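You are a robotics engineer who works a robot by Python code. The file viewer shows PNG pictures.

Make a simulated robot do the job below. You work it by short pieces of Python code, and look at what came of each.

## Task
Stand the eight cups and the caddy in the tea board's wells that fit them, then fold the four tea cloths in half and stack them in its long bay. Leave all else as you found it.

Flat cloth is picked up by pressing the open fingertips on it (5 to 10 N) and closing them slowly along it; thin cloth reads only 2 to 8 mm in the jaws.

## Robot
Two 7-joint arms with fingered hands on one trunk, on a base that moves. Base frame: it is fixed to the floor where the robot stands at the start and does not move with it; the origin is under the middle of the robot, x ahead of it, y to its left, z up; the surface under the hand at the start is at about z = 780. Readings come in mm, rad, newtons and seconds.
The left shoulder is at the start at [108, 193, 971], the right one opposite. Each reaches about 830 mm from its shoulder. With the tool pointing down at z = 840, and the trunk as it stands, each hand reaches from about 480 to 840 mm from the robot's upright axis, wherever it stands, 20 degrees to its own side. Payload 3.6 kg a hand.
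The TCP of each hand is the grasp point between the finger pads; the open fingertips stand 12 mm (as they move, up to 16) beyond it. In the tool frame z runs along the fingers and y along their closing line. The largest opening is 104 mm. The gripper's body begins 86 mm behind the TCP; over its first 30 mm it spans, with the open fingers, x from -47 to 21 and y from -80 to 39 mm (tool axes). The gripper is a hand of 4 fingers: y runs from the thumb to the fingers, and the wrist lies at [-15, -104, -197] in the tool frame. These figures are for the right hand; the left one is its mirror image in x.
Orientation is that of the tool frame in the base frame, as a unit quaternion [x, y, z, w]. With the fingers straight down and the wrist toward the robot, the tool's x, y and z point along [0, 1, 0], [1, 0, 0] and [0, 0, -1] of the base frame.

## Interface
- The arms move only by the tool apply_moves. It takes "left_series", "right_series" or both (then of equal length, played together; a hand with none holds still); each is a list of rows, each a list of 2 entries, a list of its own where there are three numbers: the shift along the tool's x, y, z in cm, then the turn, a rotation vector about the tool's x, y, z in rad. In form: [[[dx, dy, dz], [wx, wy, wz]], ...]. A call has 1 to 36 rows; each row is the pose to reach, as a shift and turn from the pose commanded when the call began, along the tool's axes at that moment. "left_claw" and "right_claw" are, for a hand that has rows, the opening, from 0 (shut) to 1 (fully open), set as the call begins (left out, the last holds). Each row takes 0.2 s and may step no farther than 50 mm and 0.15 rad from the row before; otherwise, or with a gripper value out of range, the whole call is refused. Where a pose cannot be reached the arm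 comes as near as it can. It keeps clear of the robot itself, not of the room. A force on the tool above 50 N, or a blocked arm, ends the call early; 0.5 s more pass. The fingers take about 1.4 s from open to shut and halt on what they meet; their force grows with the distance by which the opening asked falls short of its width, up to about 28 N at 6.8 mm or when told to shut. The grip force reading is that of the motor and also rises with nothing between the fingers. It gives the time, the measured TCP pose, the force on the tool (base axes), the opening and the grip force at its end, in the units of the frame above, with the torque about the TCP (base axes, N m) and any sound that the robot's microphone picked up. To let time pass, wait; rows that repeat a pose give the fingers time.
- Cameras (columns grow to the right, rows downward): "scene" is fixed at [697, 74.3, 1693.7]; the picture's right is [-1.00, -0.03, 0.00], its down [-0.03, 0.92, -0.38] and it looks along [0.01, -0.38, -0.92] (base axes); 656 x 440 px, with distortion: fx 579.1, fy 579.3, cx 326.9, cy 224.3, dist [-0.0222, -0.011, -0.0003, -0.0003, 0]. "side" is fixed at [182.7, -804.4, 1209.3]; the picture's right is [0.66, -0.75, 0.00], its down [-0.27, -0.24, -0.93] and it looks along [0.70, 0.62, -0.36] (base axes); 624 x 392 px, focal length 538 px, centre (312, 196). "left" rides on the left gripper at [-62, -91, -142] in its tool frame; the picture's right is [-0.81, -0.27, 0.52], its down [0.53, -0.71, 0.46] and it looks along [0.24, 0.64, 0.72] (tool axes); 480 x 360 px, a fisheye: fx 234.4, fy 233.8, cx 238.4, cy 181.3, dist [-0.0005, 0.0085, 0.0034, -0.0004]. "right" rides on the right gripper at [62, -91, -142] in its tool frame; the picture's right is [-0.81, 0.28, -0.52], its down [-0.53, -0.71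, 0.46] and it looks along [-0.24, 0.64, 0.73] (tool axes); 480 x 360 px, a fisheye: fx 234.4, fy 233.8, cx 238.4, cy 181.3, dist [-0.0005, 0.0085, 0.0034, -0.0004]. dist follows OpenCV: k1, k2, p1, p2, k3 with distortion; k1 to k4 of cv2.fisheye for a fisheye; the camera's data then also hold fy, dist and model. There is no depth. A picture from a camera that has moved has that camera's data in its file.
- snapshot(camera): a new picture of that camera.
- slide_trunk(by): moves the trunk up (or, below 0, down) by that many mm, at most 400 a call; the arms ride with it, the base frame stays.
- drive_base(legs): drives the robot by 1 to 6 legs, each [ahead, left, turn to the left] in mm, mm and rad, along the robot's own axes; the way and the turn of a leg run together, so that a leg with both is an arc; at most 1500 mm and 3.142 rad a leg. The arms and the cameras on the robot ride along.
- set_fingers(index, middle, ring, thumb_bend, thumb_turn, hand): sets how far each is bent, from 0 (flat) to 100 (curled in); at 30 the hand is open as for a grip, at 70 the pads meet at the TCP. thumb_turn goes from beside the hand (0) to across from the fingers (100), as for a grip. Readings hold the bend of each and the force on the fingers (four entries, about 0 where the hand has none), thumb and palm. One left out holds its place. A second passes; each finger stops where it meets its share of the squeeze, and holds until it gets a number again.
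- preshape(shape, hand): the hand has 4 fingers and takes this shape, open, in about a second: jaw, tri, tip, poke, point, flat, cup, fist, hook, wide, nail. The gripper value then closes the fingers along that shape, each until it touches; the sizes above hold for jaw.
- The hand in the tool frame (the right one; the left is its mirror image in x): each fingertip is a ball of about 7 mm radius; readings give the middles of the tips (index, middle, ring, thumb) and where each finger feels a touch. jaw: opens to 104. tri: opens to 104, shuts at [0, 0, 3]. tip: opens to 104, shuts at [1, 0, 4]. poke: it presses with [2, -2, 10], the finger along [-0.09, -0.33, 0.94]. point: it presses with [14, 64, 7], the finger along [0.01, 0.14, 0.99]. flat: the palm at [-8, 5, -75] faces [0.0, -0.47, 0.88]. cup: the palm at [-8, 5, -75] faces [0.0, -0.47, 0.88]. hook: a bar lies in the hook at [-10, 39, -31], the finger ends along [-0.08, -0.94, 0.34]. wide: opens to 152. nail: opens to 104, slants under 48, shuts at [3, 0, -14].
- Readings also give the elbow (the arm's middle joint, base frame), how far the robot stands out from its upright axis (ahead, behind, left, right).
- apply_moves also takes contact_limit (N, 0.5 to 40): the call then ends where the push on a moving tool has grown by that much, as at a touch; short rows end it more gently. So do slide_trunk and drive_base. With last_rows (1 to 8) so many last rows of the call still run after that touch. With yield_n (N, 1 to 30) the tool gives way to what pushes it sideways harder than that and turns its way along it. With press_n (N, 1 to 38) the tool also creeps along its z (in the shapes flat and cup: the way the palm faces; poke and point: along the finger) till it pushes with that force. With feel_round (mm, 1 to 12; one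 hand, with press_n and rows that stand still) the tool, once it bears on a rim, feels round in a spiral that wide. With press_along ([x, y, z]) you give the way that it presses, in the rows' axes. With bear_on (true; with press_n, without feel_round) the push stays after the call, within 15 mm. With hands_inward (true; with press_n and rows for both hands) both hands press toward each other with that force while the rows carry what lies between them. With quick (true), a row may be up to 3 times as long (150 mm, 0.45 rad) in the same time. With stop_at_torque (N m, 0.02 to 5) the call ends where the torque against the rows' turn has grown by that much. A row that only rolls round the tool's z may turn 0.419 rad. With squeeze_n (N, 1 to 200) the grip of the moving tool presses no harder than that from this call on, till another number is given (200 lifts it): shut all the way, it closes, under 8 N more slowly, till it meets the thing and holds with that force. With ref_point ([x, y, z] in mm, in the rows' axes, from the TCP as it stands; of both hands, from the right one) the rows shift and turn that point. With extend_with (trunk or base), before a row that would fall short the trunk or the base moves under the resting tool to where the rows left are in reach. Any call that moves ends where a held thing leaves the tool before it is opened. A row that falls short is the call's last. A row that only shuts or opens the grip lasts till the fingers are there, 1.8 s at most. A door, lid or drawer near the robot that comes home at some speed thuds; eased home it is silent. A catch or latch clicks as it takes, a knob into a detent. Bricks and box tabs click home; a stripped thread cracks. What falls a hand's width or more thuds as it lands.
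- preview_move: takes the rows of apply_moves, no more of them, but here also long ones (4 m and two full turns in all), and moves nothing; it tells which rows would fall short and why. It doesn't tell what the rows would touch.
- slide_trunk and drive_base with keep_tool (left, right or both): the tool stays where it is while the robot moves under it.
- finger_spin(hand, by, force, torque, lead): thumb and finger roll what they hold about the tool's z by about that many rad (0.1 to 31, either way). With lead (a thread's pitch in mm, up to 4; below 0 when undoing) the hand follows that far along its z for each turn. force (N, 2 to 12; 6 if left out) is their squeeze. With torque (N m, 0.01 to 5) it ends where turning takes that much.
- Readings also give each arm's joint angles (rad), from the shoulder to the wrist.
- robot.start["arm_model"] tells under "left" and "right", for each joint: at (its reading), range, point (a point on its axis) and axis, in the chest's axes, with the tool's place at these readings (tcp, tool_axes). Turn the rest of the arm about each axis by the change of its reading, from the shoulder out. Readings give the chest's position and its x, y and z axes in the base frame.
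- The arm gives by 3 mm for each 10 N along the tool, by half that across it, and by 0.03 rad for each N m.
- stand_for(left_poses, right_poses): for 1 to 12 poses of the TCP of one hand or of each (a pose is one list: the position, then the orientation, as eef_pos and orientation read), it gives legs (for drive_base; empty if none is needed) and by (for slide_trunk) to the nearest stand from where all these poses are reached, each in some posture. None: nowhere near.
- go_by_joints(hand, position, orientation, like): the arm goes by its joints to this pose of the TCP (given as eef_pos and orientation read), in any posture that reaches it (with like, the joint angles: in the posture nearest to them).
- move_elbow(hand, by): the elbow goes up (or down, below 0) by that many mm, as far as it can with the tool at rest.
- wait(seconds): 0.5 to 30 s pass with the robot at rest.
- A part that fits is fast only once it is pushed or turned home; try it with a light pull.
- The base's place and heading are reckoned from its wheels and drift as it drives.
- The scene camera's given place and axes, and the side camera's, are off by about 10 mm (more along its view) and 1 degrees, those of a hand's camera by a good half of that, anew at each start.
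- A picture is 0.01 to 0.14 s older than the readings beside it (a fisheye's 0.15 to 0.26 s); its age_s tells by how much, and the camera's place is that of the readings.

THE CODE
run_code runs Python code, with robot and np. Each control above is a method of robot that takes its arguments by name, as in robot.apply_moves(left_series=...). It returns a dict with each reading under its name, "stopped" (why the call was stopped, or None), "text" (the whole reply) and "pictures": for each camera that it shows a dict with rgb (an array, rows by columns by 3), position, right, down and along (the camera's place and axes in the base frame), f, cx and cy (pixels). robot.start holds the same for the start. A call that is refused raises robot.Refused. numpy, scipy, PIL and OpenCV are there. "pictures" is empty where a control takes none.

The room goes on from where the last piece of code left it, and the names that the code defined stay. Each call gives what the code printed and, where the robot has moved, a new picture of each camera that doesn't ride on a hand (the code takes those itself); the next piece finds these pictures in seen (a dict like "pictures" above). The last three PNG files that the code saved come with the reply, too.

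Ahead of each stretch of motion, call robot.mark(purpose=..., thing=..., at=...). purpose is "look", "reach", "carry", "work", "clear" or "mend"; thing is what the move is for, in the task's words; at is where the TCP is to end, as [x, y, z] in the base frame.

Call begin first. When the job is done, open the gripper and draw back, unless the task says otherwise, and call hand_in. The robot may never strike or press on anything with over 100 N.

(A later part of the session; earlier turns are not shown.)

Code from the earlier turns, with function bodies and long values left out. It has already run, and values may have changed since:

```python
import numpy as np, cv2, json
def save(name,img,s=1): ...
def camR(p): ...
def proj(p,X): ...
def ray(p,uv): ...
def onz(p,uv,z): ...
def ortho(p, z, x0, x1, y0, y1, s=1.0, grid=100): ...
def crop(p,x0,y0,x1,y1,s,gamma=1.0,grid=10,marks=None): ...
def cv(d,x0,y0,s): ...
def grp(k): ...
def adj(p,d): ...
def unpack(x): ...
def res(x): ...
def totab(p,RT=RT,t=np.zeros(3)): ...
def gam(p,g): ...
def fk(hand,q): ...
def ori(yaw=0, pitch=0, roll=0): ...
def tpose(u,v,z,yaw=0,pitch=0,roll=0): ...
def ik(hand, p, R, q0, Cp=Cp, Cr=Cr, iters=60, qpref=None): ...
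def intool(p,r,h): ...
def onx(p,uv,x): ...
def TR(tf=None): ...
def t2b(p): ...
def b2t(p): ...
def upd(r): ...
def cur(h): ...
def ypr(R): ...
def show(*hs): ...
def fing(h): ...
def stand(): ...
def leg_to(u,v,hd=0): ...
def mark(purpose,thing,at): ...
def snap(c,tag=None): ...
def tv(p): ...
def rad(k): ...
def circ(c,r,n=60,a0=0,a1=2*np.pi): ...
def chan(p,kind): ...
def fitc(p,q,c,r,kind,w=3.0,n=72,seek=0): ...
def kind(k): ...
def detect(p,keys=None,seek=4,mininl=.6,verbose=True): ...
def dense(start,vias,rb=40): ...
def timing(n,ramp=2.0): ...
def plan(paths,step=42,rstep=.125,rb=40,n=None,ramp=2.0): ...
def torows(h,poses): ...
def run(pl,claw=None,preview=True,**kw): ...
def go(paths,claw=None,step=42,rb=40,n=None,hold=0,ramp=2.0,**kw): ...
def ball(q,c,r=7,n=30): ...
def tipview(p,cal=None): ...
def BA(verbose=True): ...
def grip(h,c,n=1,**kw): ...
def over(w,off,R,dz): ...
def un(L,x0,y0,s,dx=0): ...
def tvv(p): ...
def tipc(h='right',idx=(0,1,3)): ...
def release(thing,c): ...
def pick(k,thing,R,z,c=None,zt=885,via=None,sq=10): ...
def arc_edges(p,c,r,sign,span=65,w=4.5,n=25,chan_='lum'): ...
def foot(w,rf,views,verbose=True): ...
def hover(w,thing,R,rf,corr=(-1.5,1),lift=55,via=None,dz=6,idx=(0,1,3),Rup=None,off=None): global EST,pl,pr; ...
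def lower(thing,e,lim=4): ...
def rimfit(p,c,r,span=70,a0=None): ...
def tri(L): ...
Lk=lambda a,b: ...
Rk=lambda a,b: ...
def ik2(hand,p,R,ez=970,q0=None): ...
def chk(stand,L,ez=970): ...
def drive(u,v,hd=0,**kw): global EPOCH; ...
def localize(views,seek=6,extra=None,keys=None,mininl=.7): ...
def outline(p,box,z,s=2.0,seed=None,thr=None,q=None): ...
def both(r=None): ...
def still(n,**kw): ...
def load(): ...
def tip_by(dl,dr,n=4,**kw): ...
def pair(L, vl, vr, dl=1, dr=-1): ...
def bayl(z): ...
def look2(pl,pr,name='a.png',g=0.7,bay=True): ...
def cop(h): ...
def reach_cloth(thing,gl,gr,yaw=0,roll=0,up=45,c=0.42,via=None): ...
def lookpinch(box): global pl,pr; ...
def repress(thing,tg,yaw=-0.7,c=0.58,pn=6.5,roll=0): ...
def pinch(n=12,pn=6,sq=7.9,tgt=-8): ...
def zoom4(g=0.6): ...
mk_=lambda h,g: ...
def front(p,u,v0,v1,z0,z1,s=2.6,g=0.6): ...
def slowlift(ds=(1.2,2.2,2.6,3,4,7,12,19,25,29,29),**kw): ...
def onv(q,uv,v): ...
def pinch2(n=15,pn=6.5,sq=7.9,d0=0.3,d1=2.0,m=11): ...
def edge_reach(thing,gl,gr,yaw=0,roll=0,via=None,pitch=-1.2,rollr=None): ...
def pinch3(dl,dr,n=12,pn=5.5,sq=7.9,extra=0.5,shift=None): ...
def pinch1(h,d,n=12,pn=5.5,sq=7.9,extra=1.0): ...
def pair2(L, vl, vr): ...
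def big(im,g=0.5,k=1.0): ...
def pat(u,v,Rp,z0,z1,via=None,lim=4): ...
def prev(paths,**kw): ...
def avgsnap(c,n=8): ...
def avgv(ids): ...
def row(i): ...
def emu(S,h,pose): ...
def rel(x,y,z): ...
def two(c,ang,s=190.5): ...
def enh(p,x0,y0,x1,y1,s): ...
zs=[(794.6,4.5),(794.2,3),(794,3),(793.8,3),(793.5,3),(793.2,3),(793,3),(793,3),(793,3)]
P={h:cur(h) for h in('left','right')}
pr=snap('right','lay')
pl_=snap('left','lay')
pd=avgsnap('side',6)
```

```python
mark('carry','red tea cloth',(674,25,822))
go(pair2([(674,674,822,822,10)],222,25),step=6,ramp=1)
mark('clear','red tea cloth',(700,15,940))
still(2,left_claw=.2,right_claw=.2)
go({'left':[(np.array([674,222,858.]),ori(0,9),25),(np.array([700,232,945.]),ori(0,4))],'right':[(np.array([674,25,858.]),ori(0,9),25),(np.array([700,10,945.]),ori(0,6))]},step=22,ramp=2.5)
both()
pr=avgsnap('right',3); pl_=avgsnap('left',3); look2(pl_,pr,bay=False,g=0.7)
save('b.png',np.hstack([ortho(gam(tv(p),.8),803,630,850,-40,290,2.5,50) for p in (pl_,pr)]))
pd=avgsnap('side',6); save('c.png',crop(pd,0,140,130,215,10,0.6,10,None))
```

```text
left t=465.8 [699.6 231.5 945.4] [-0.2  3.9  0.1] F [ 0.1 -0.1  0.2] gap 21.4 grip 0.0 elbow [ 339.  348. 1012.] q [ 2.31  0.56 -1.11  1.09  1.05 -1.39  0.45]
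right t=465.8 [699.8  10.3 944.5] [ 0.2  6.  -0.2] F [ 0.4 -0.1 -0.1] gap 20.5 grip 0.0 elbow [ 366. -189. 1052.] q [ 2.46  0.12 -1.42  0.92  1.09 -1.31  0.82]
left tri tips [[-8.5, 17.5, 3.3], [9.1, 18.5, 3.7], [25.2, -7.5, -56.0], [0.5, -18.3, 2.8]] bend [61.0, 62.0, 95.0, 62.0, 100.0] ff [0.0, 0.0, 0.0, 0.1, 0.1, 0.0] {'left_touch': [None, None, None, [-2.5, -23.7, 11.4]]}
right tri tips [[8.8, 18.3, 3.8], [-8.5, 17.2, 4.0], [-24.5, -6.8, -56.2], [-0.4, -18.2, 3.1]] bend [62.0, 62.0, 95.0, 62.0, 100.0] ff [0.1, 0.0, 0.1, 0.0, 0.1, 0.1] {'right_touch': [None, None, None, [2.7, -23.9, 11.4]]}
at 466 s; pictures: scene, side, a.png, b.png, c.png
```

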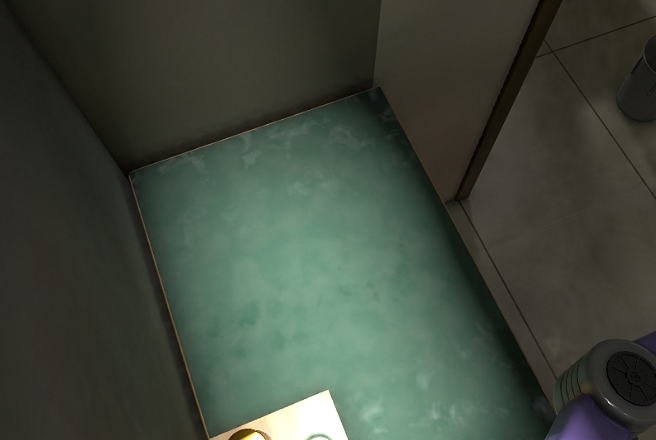

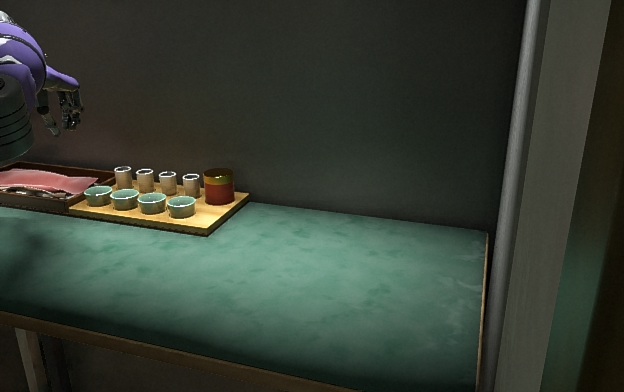

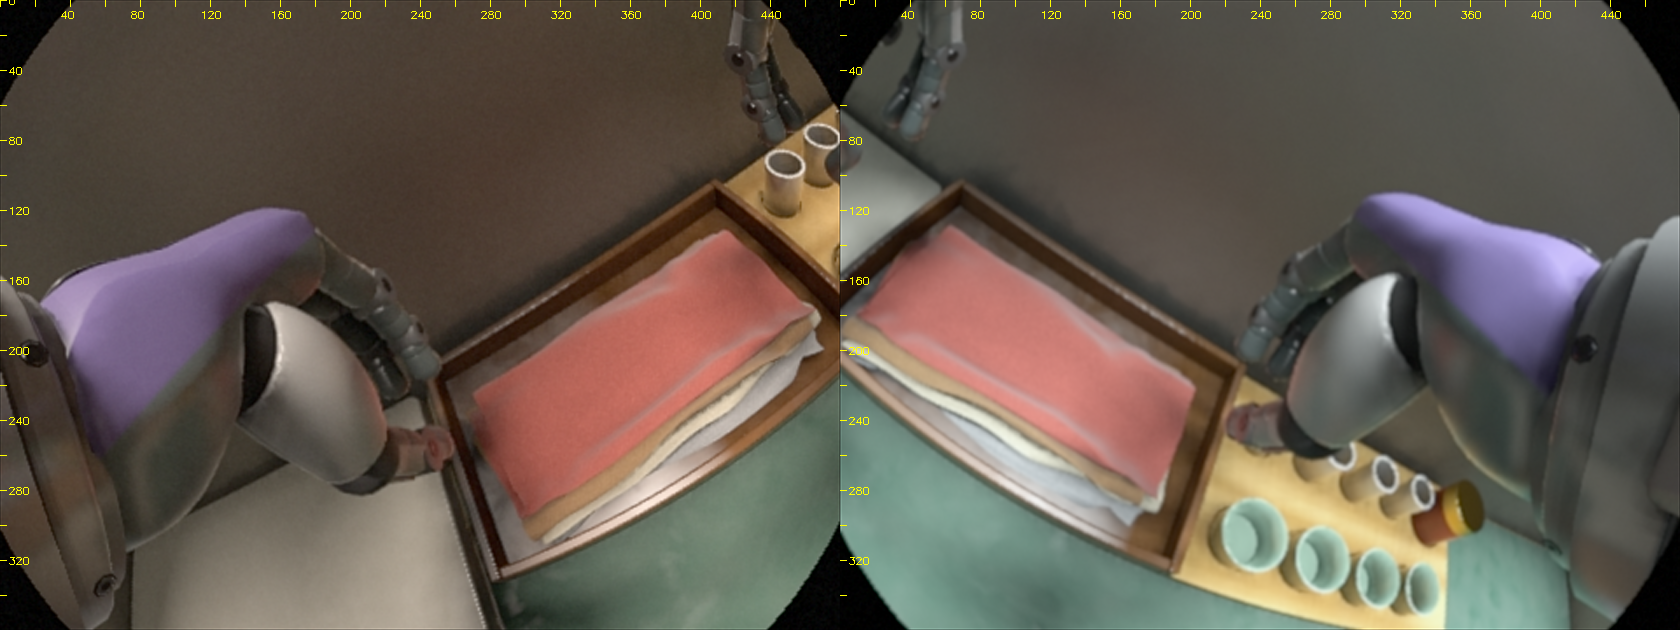

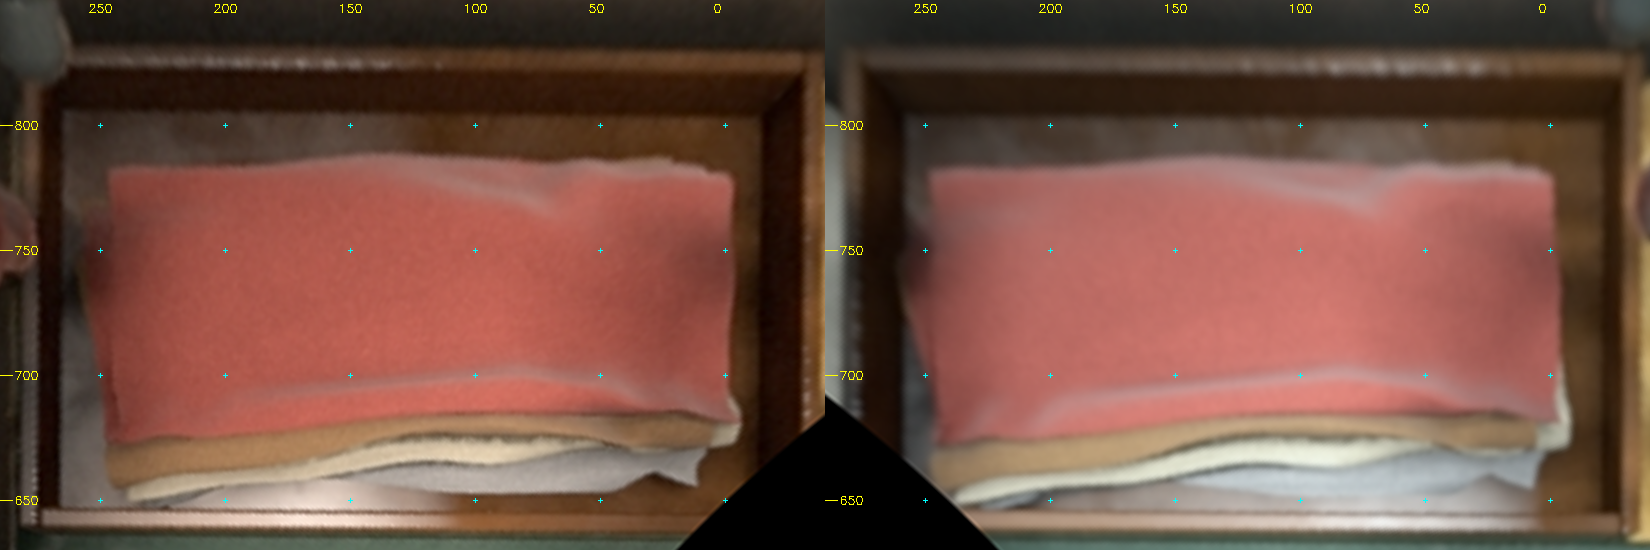

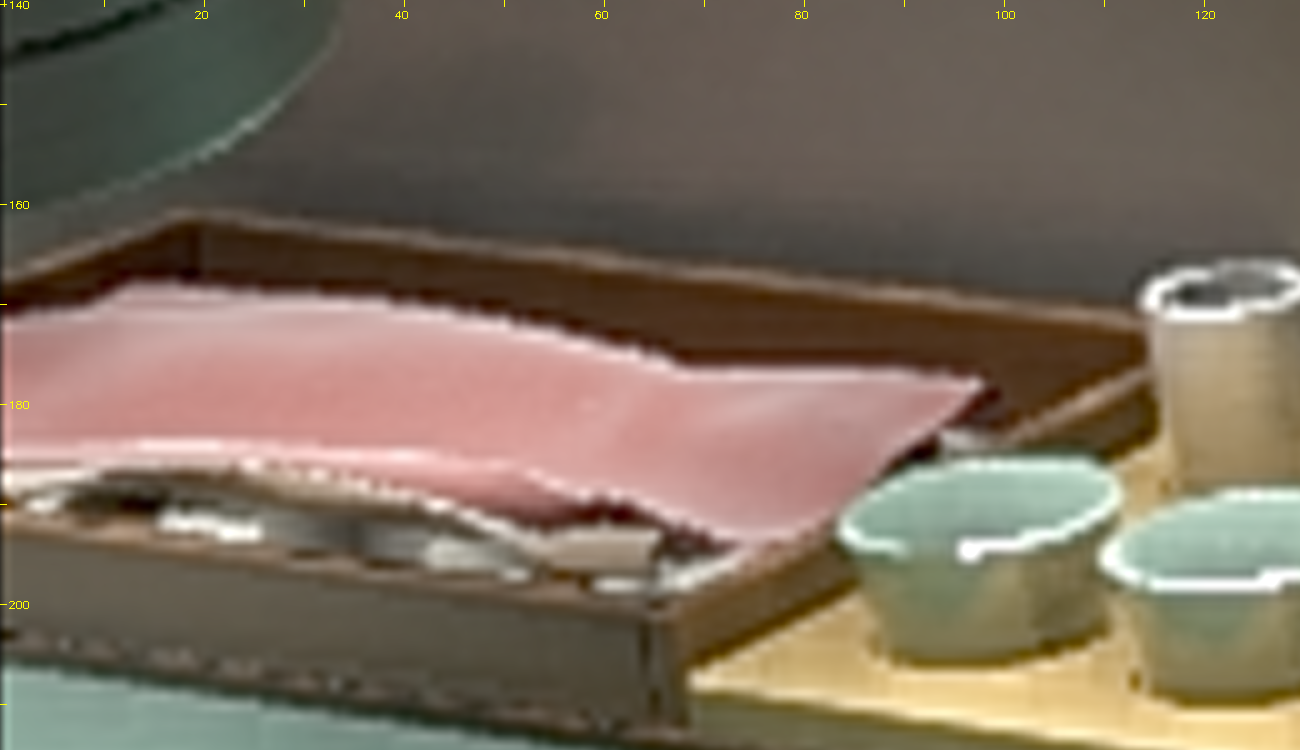

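```python
save('a.png',np.hstack([crop(pl_,255,195,345,320,8,0.7,10,None),crop(pl_,390,110,480,235,8,0.7,10,None)]))
save('b.png',np.hstack([crop(pr,0,105,90,230,8,0.7,10,None),crop(pr,135,190,225,315,8,0.7,10,None)]))
for n,L in dict(farR=[(pl_,(414,131.5)),(pr,(202,220)),(pd,(97.5,178))],farL=[(pl_,(270,227)),(pr,(63,128)),(pd,(12,169))],nearR=[(pl_,(465,178)),(pr,(179,283)),(pd,(66,191))],nearL=[(pl_,(301,295)),(pr,(10,180))]).items():
    print(n,tri(L).round(0),tri(L[:2]).round(0))
```

```text
farR [775.   3. 811.] [775.   3. 810.]
farL [777. 245. 808.] [781. 248. 803.]
nearR [678.   3. 815.] [679.   1. 809.]
nearL [672. 242. 805.] [672. 242. 805.]
at 466 s; pictures: a.png, b.png
```

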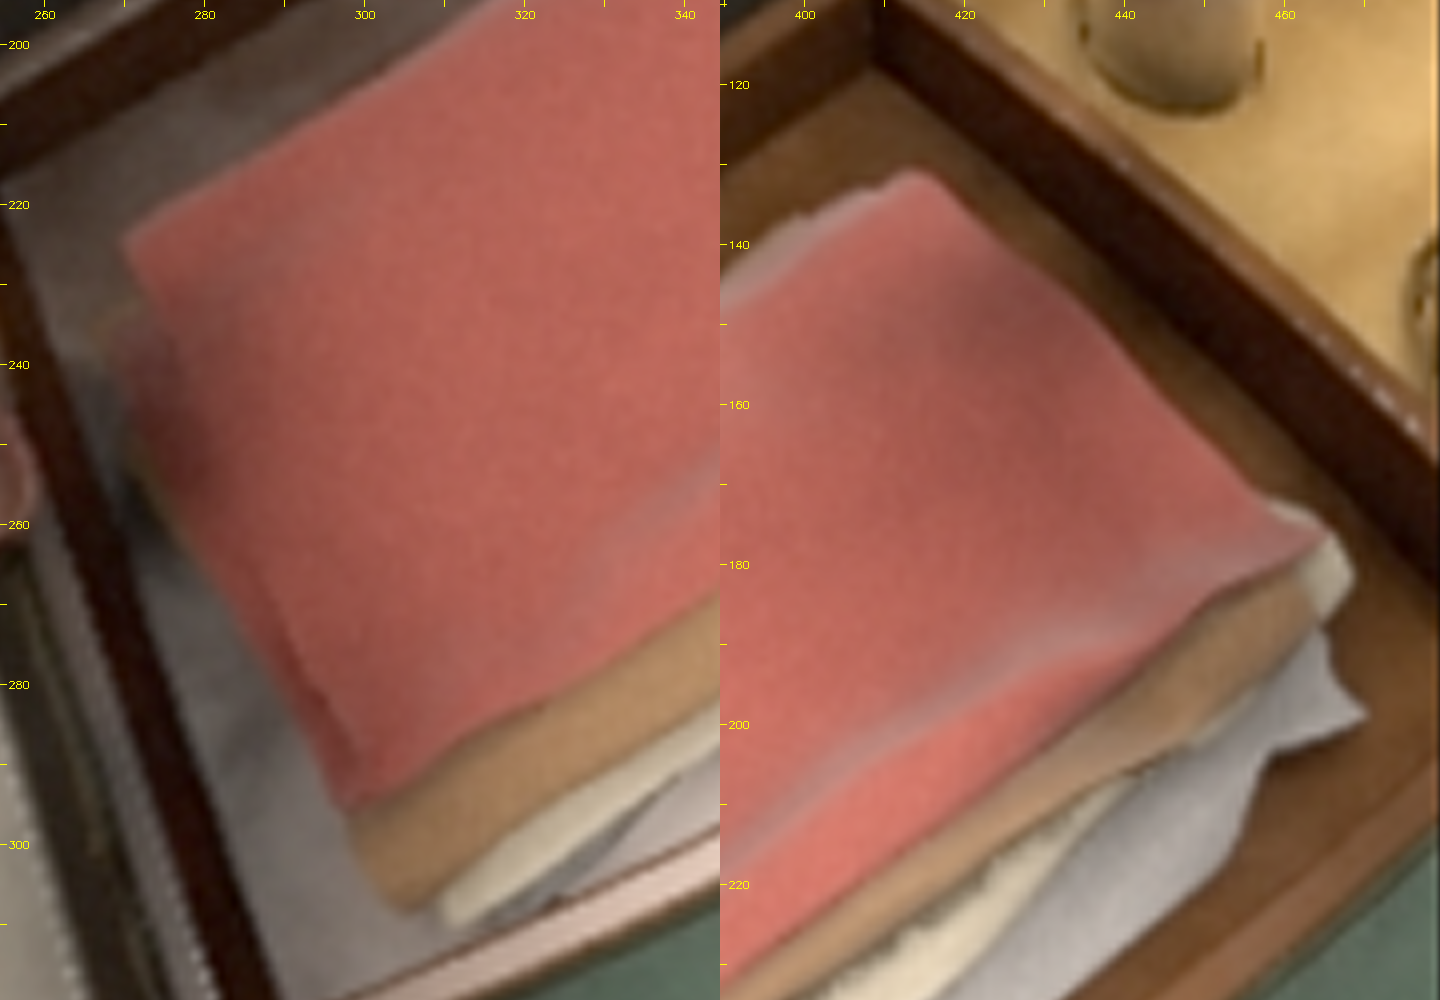

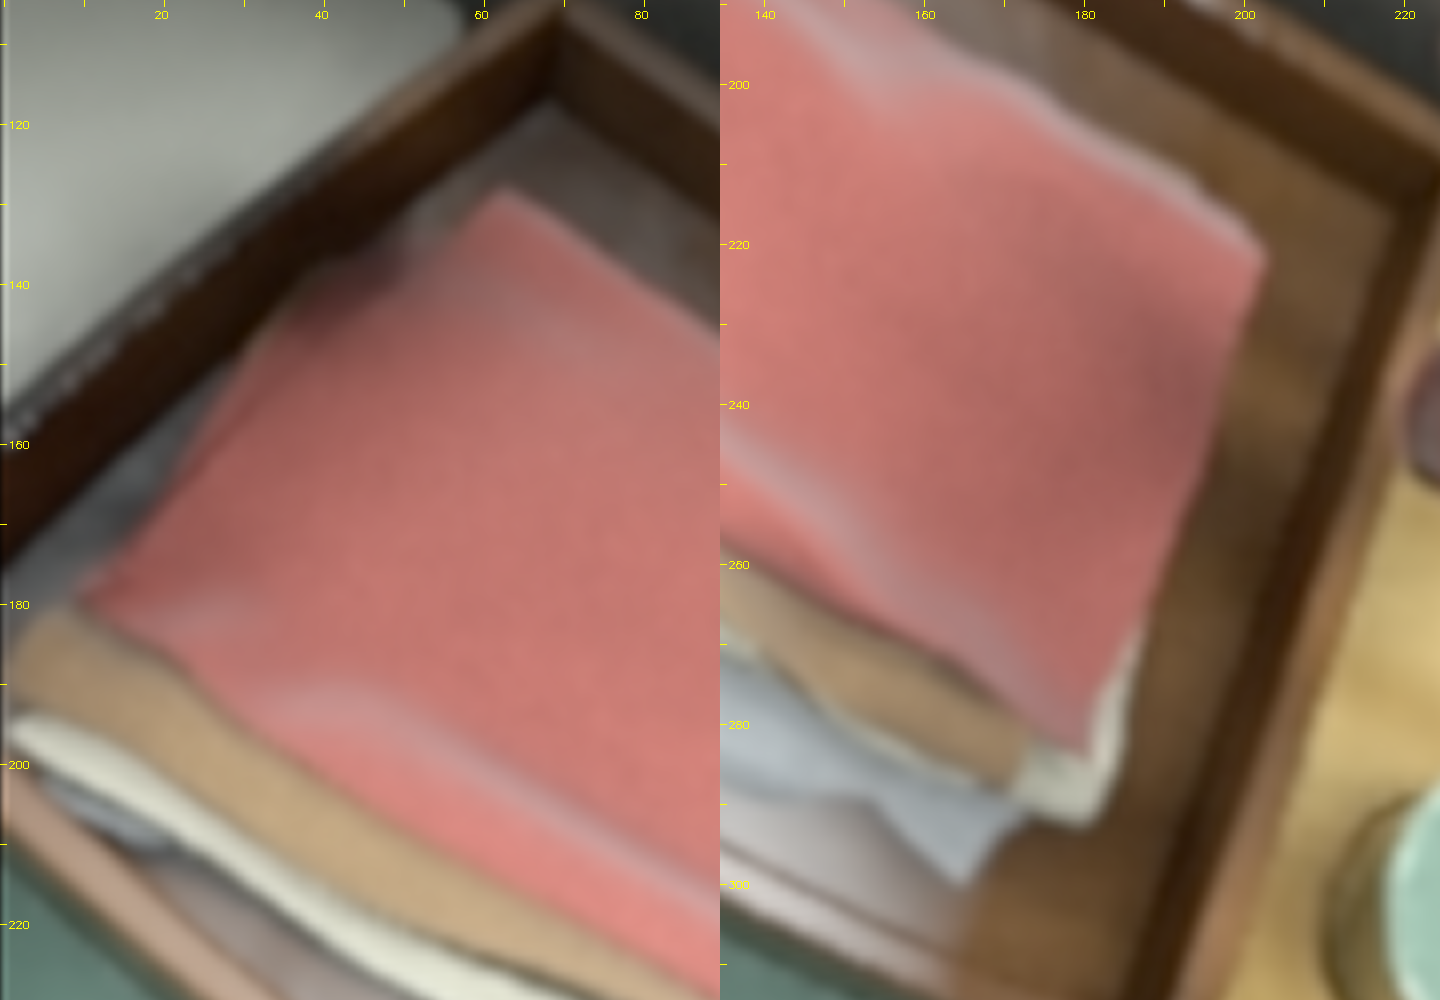

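```python
mark('clear','tea cloths',(545,-60,985))
go({'left':[(np.array([545,215,985.]),ori(0,10))],'right':[(np.array([545,-60,985.]),ori(0,10))]},claw={'left':1,'right':1},step=30,ramp=2.5)
both()
pr=avgsnap('right',3); pl_=avgsnap('left',3); pd=avgsnap('side',4); ps=snap('scene'); look2(pl_,pr,bay=True,g=0.7)
s0=robot.start['pictures']['side']
save('b.png',np.vstack([crop(p,0,140,270,250,6,0.7,0,None) for p in (s0,pd)]))
save('c.png',np.vstack([ortho(gam(tv(p),.8),z,620,850,-380,300,2.4,50) for p,z in ((pl_,800),(pr,787))]))
```

```text
left t=468.0 [545.7 215.1 983.9] [ 0.1 10.1 -0.1] F [-0.2 -0.1  0.2] gap 96.3 grip 0.1 elbow [ 274.  435. 1008.] q [ 2.3   0.91 -1.03  1.93  1.12 -1.64  0.88]
right t=468.0 [545.3 -60.7 985.3] [-0.   9.9  0.2] F [0.2 0.  0.1] gap 97.6 grip 0.0 elbow [ 315. -335. 1075.] q [ 2.58  0.61 -1.39  1.86  1.16 -1.58  1.21]
left tri tips [[-8.7, 59.0, 3.4], [8.7, 59.8, 3.7], [25.2, -7.5, -56.0], [-0.9, -58.8, 0.6]] bend [30.0, 30.0, 95.0, 35.0, 97.0] ff [0.0, 0.1, 0.0, 0.0, 0.1, 0.0] {'left_touch': [None, None, None, [-2.5, -23.7, 11.4]]}
right tri tips [[9.3, 58.7, 3.0], [-9.1, 58.7, 4.1], [-24.5, -6.8, -56.2], [0.1, -59.4, 1.1]] bend [30.0, 30.0, 95.0, 34.0, 97.0] ff [0.0, 0.0, 0.0, 0.1, 0.1, 0.0] {'right_touch': [None, None, None, [2.7, -23.9, 11.4]]}
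at 473 s; pictures: scene, side, a.png, b.png, c.png
```

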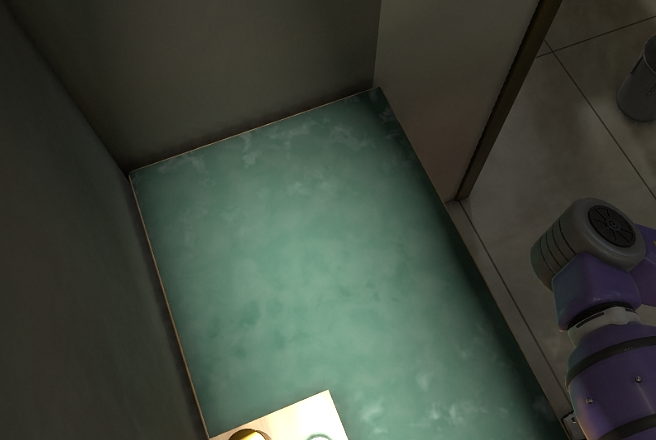

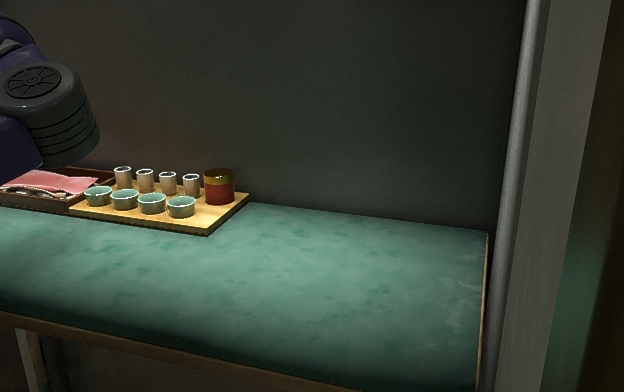

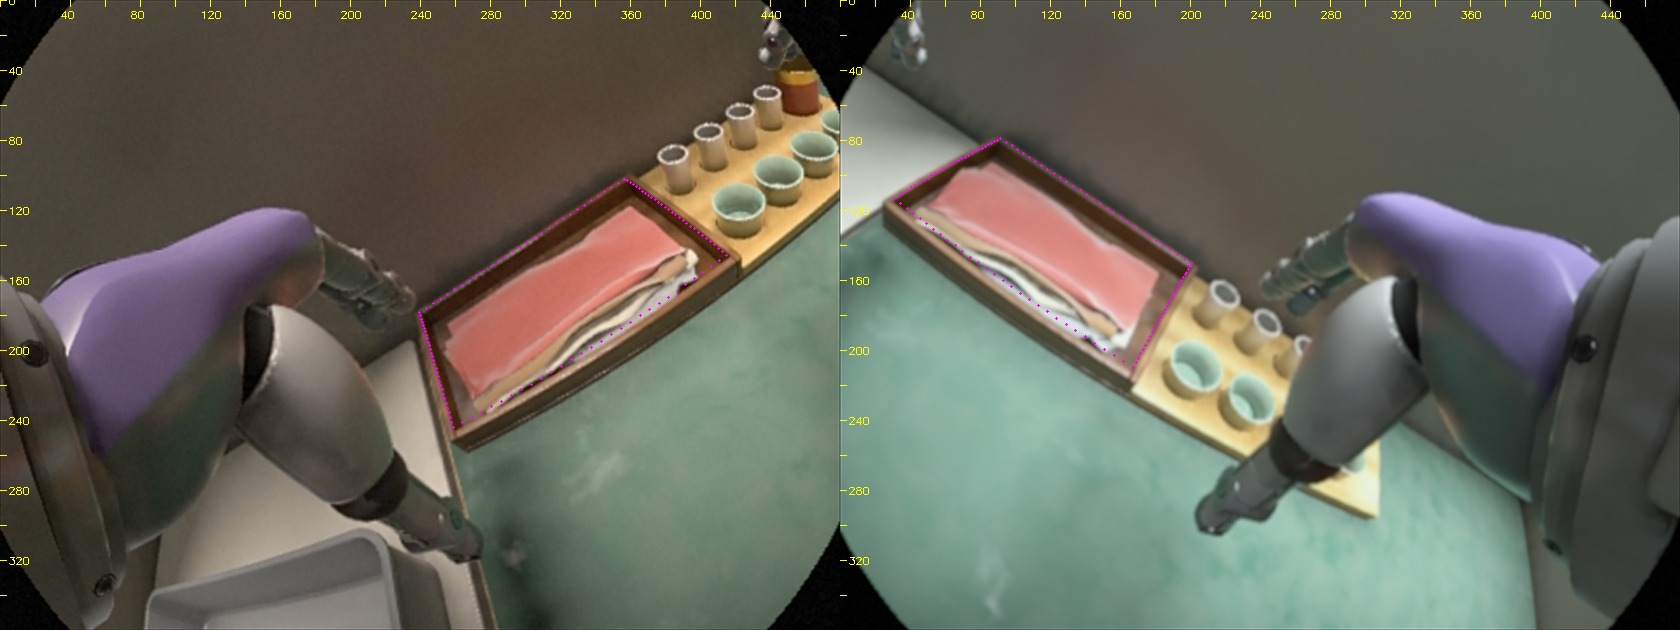

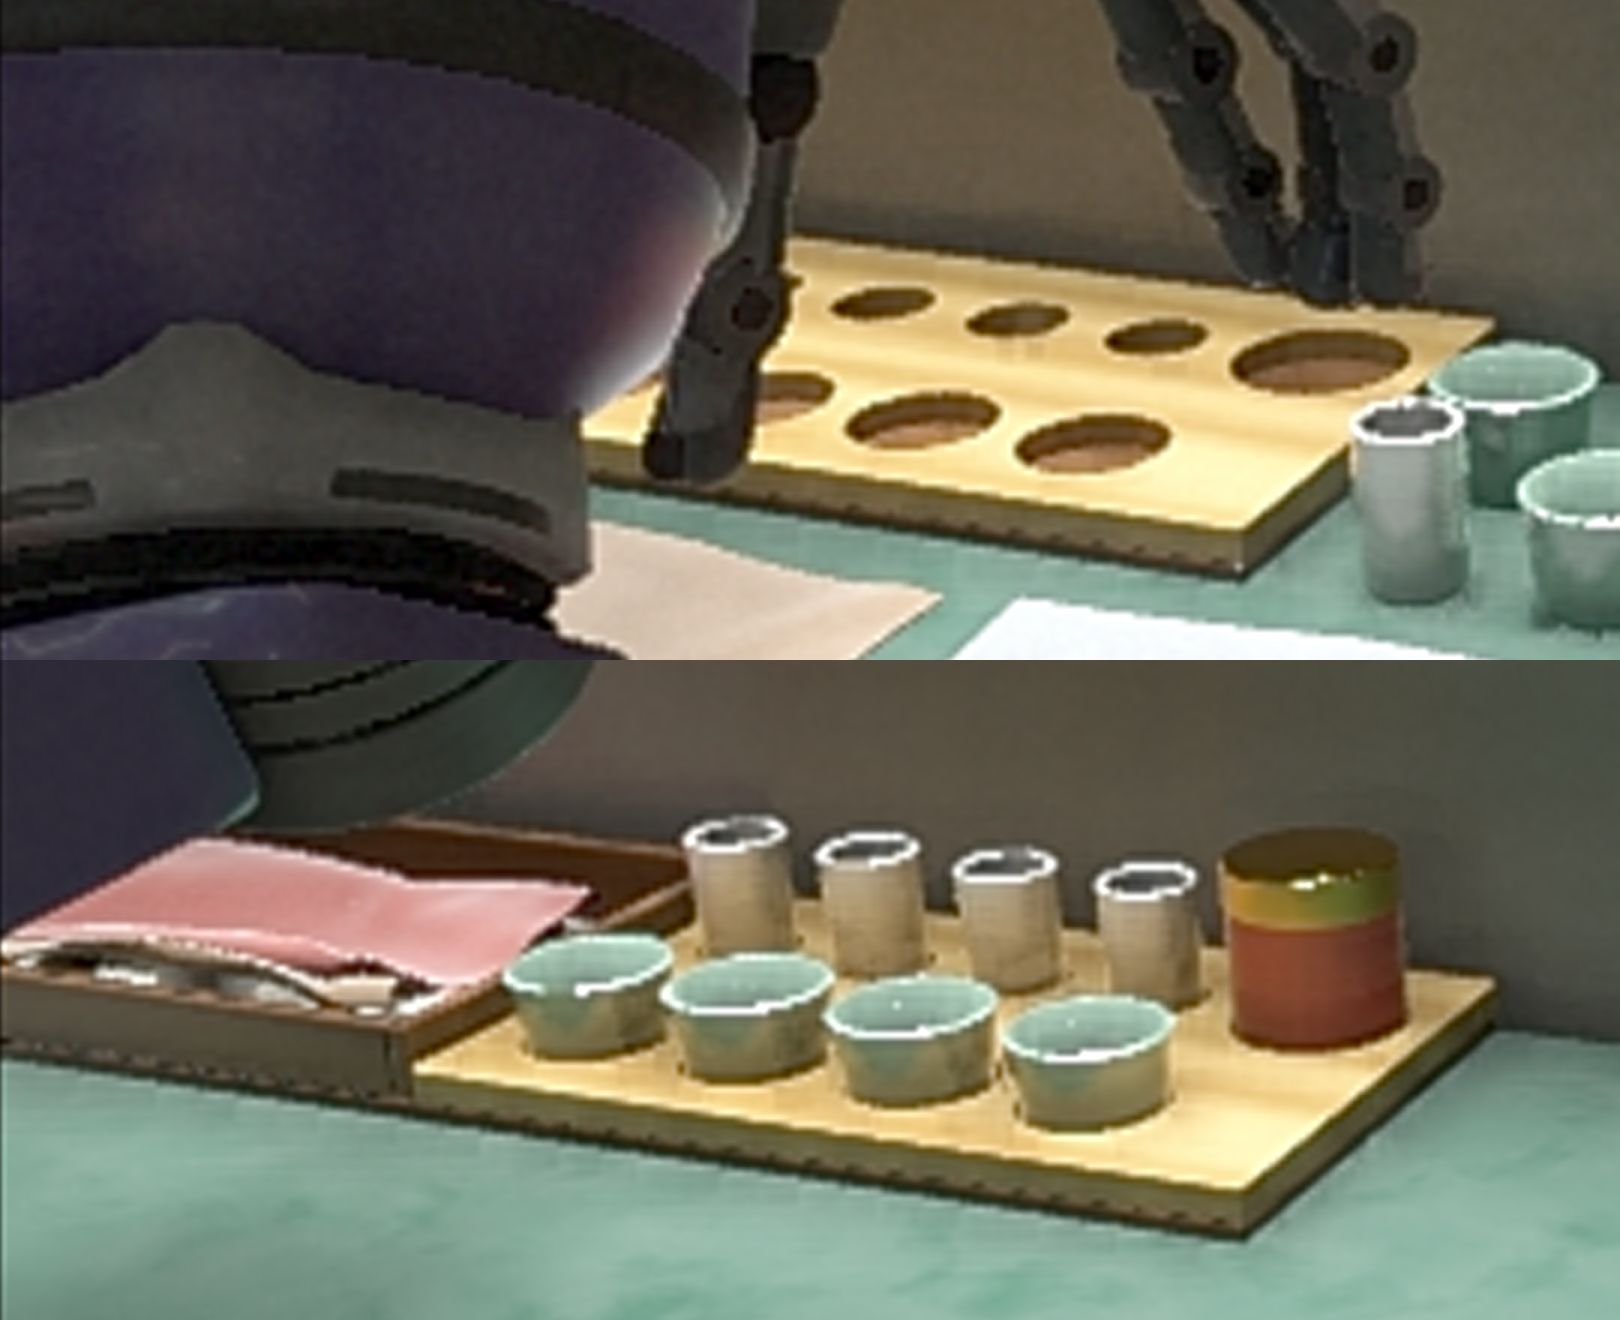

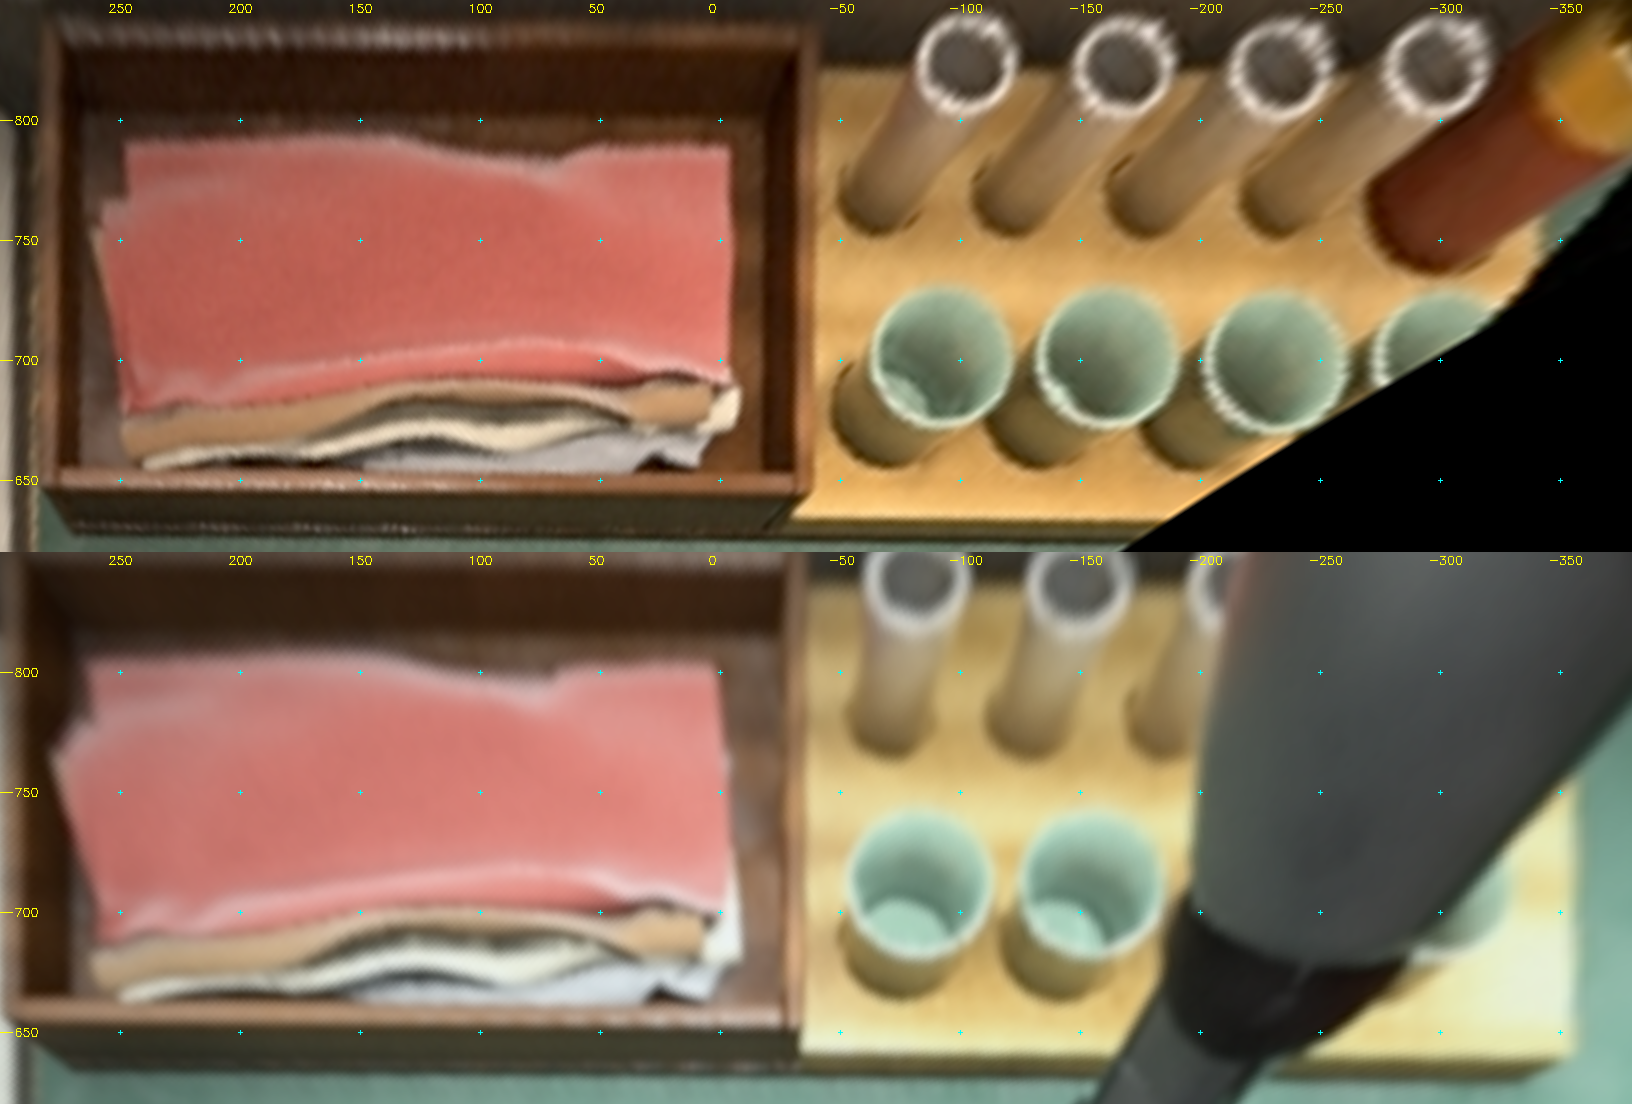

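Request:
hand_in()

```text
Handed in.
```

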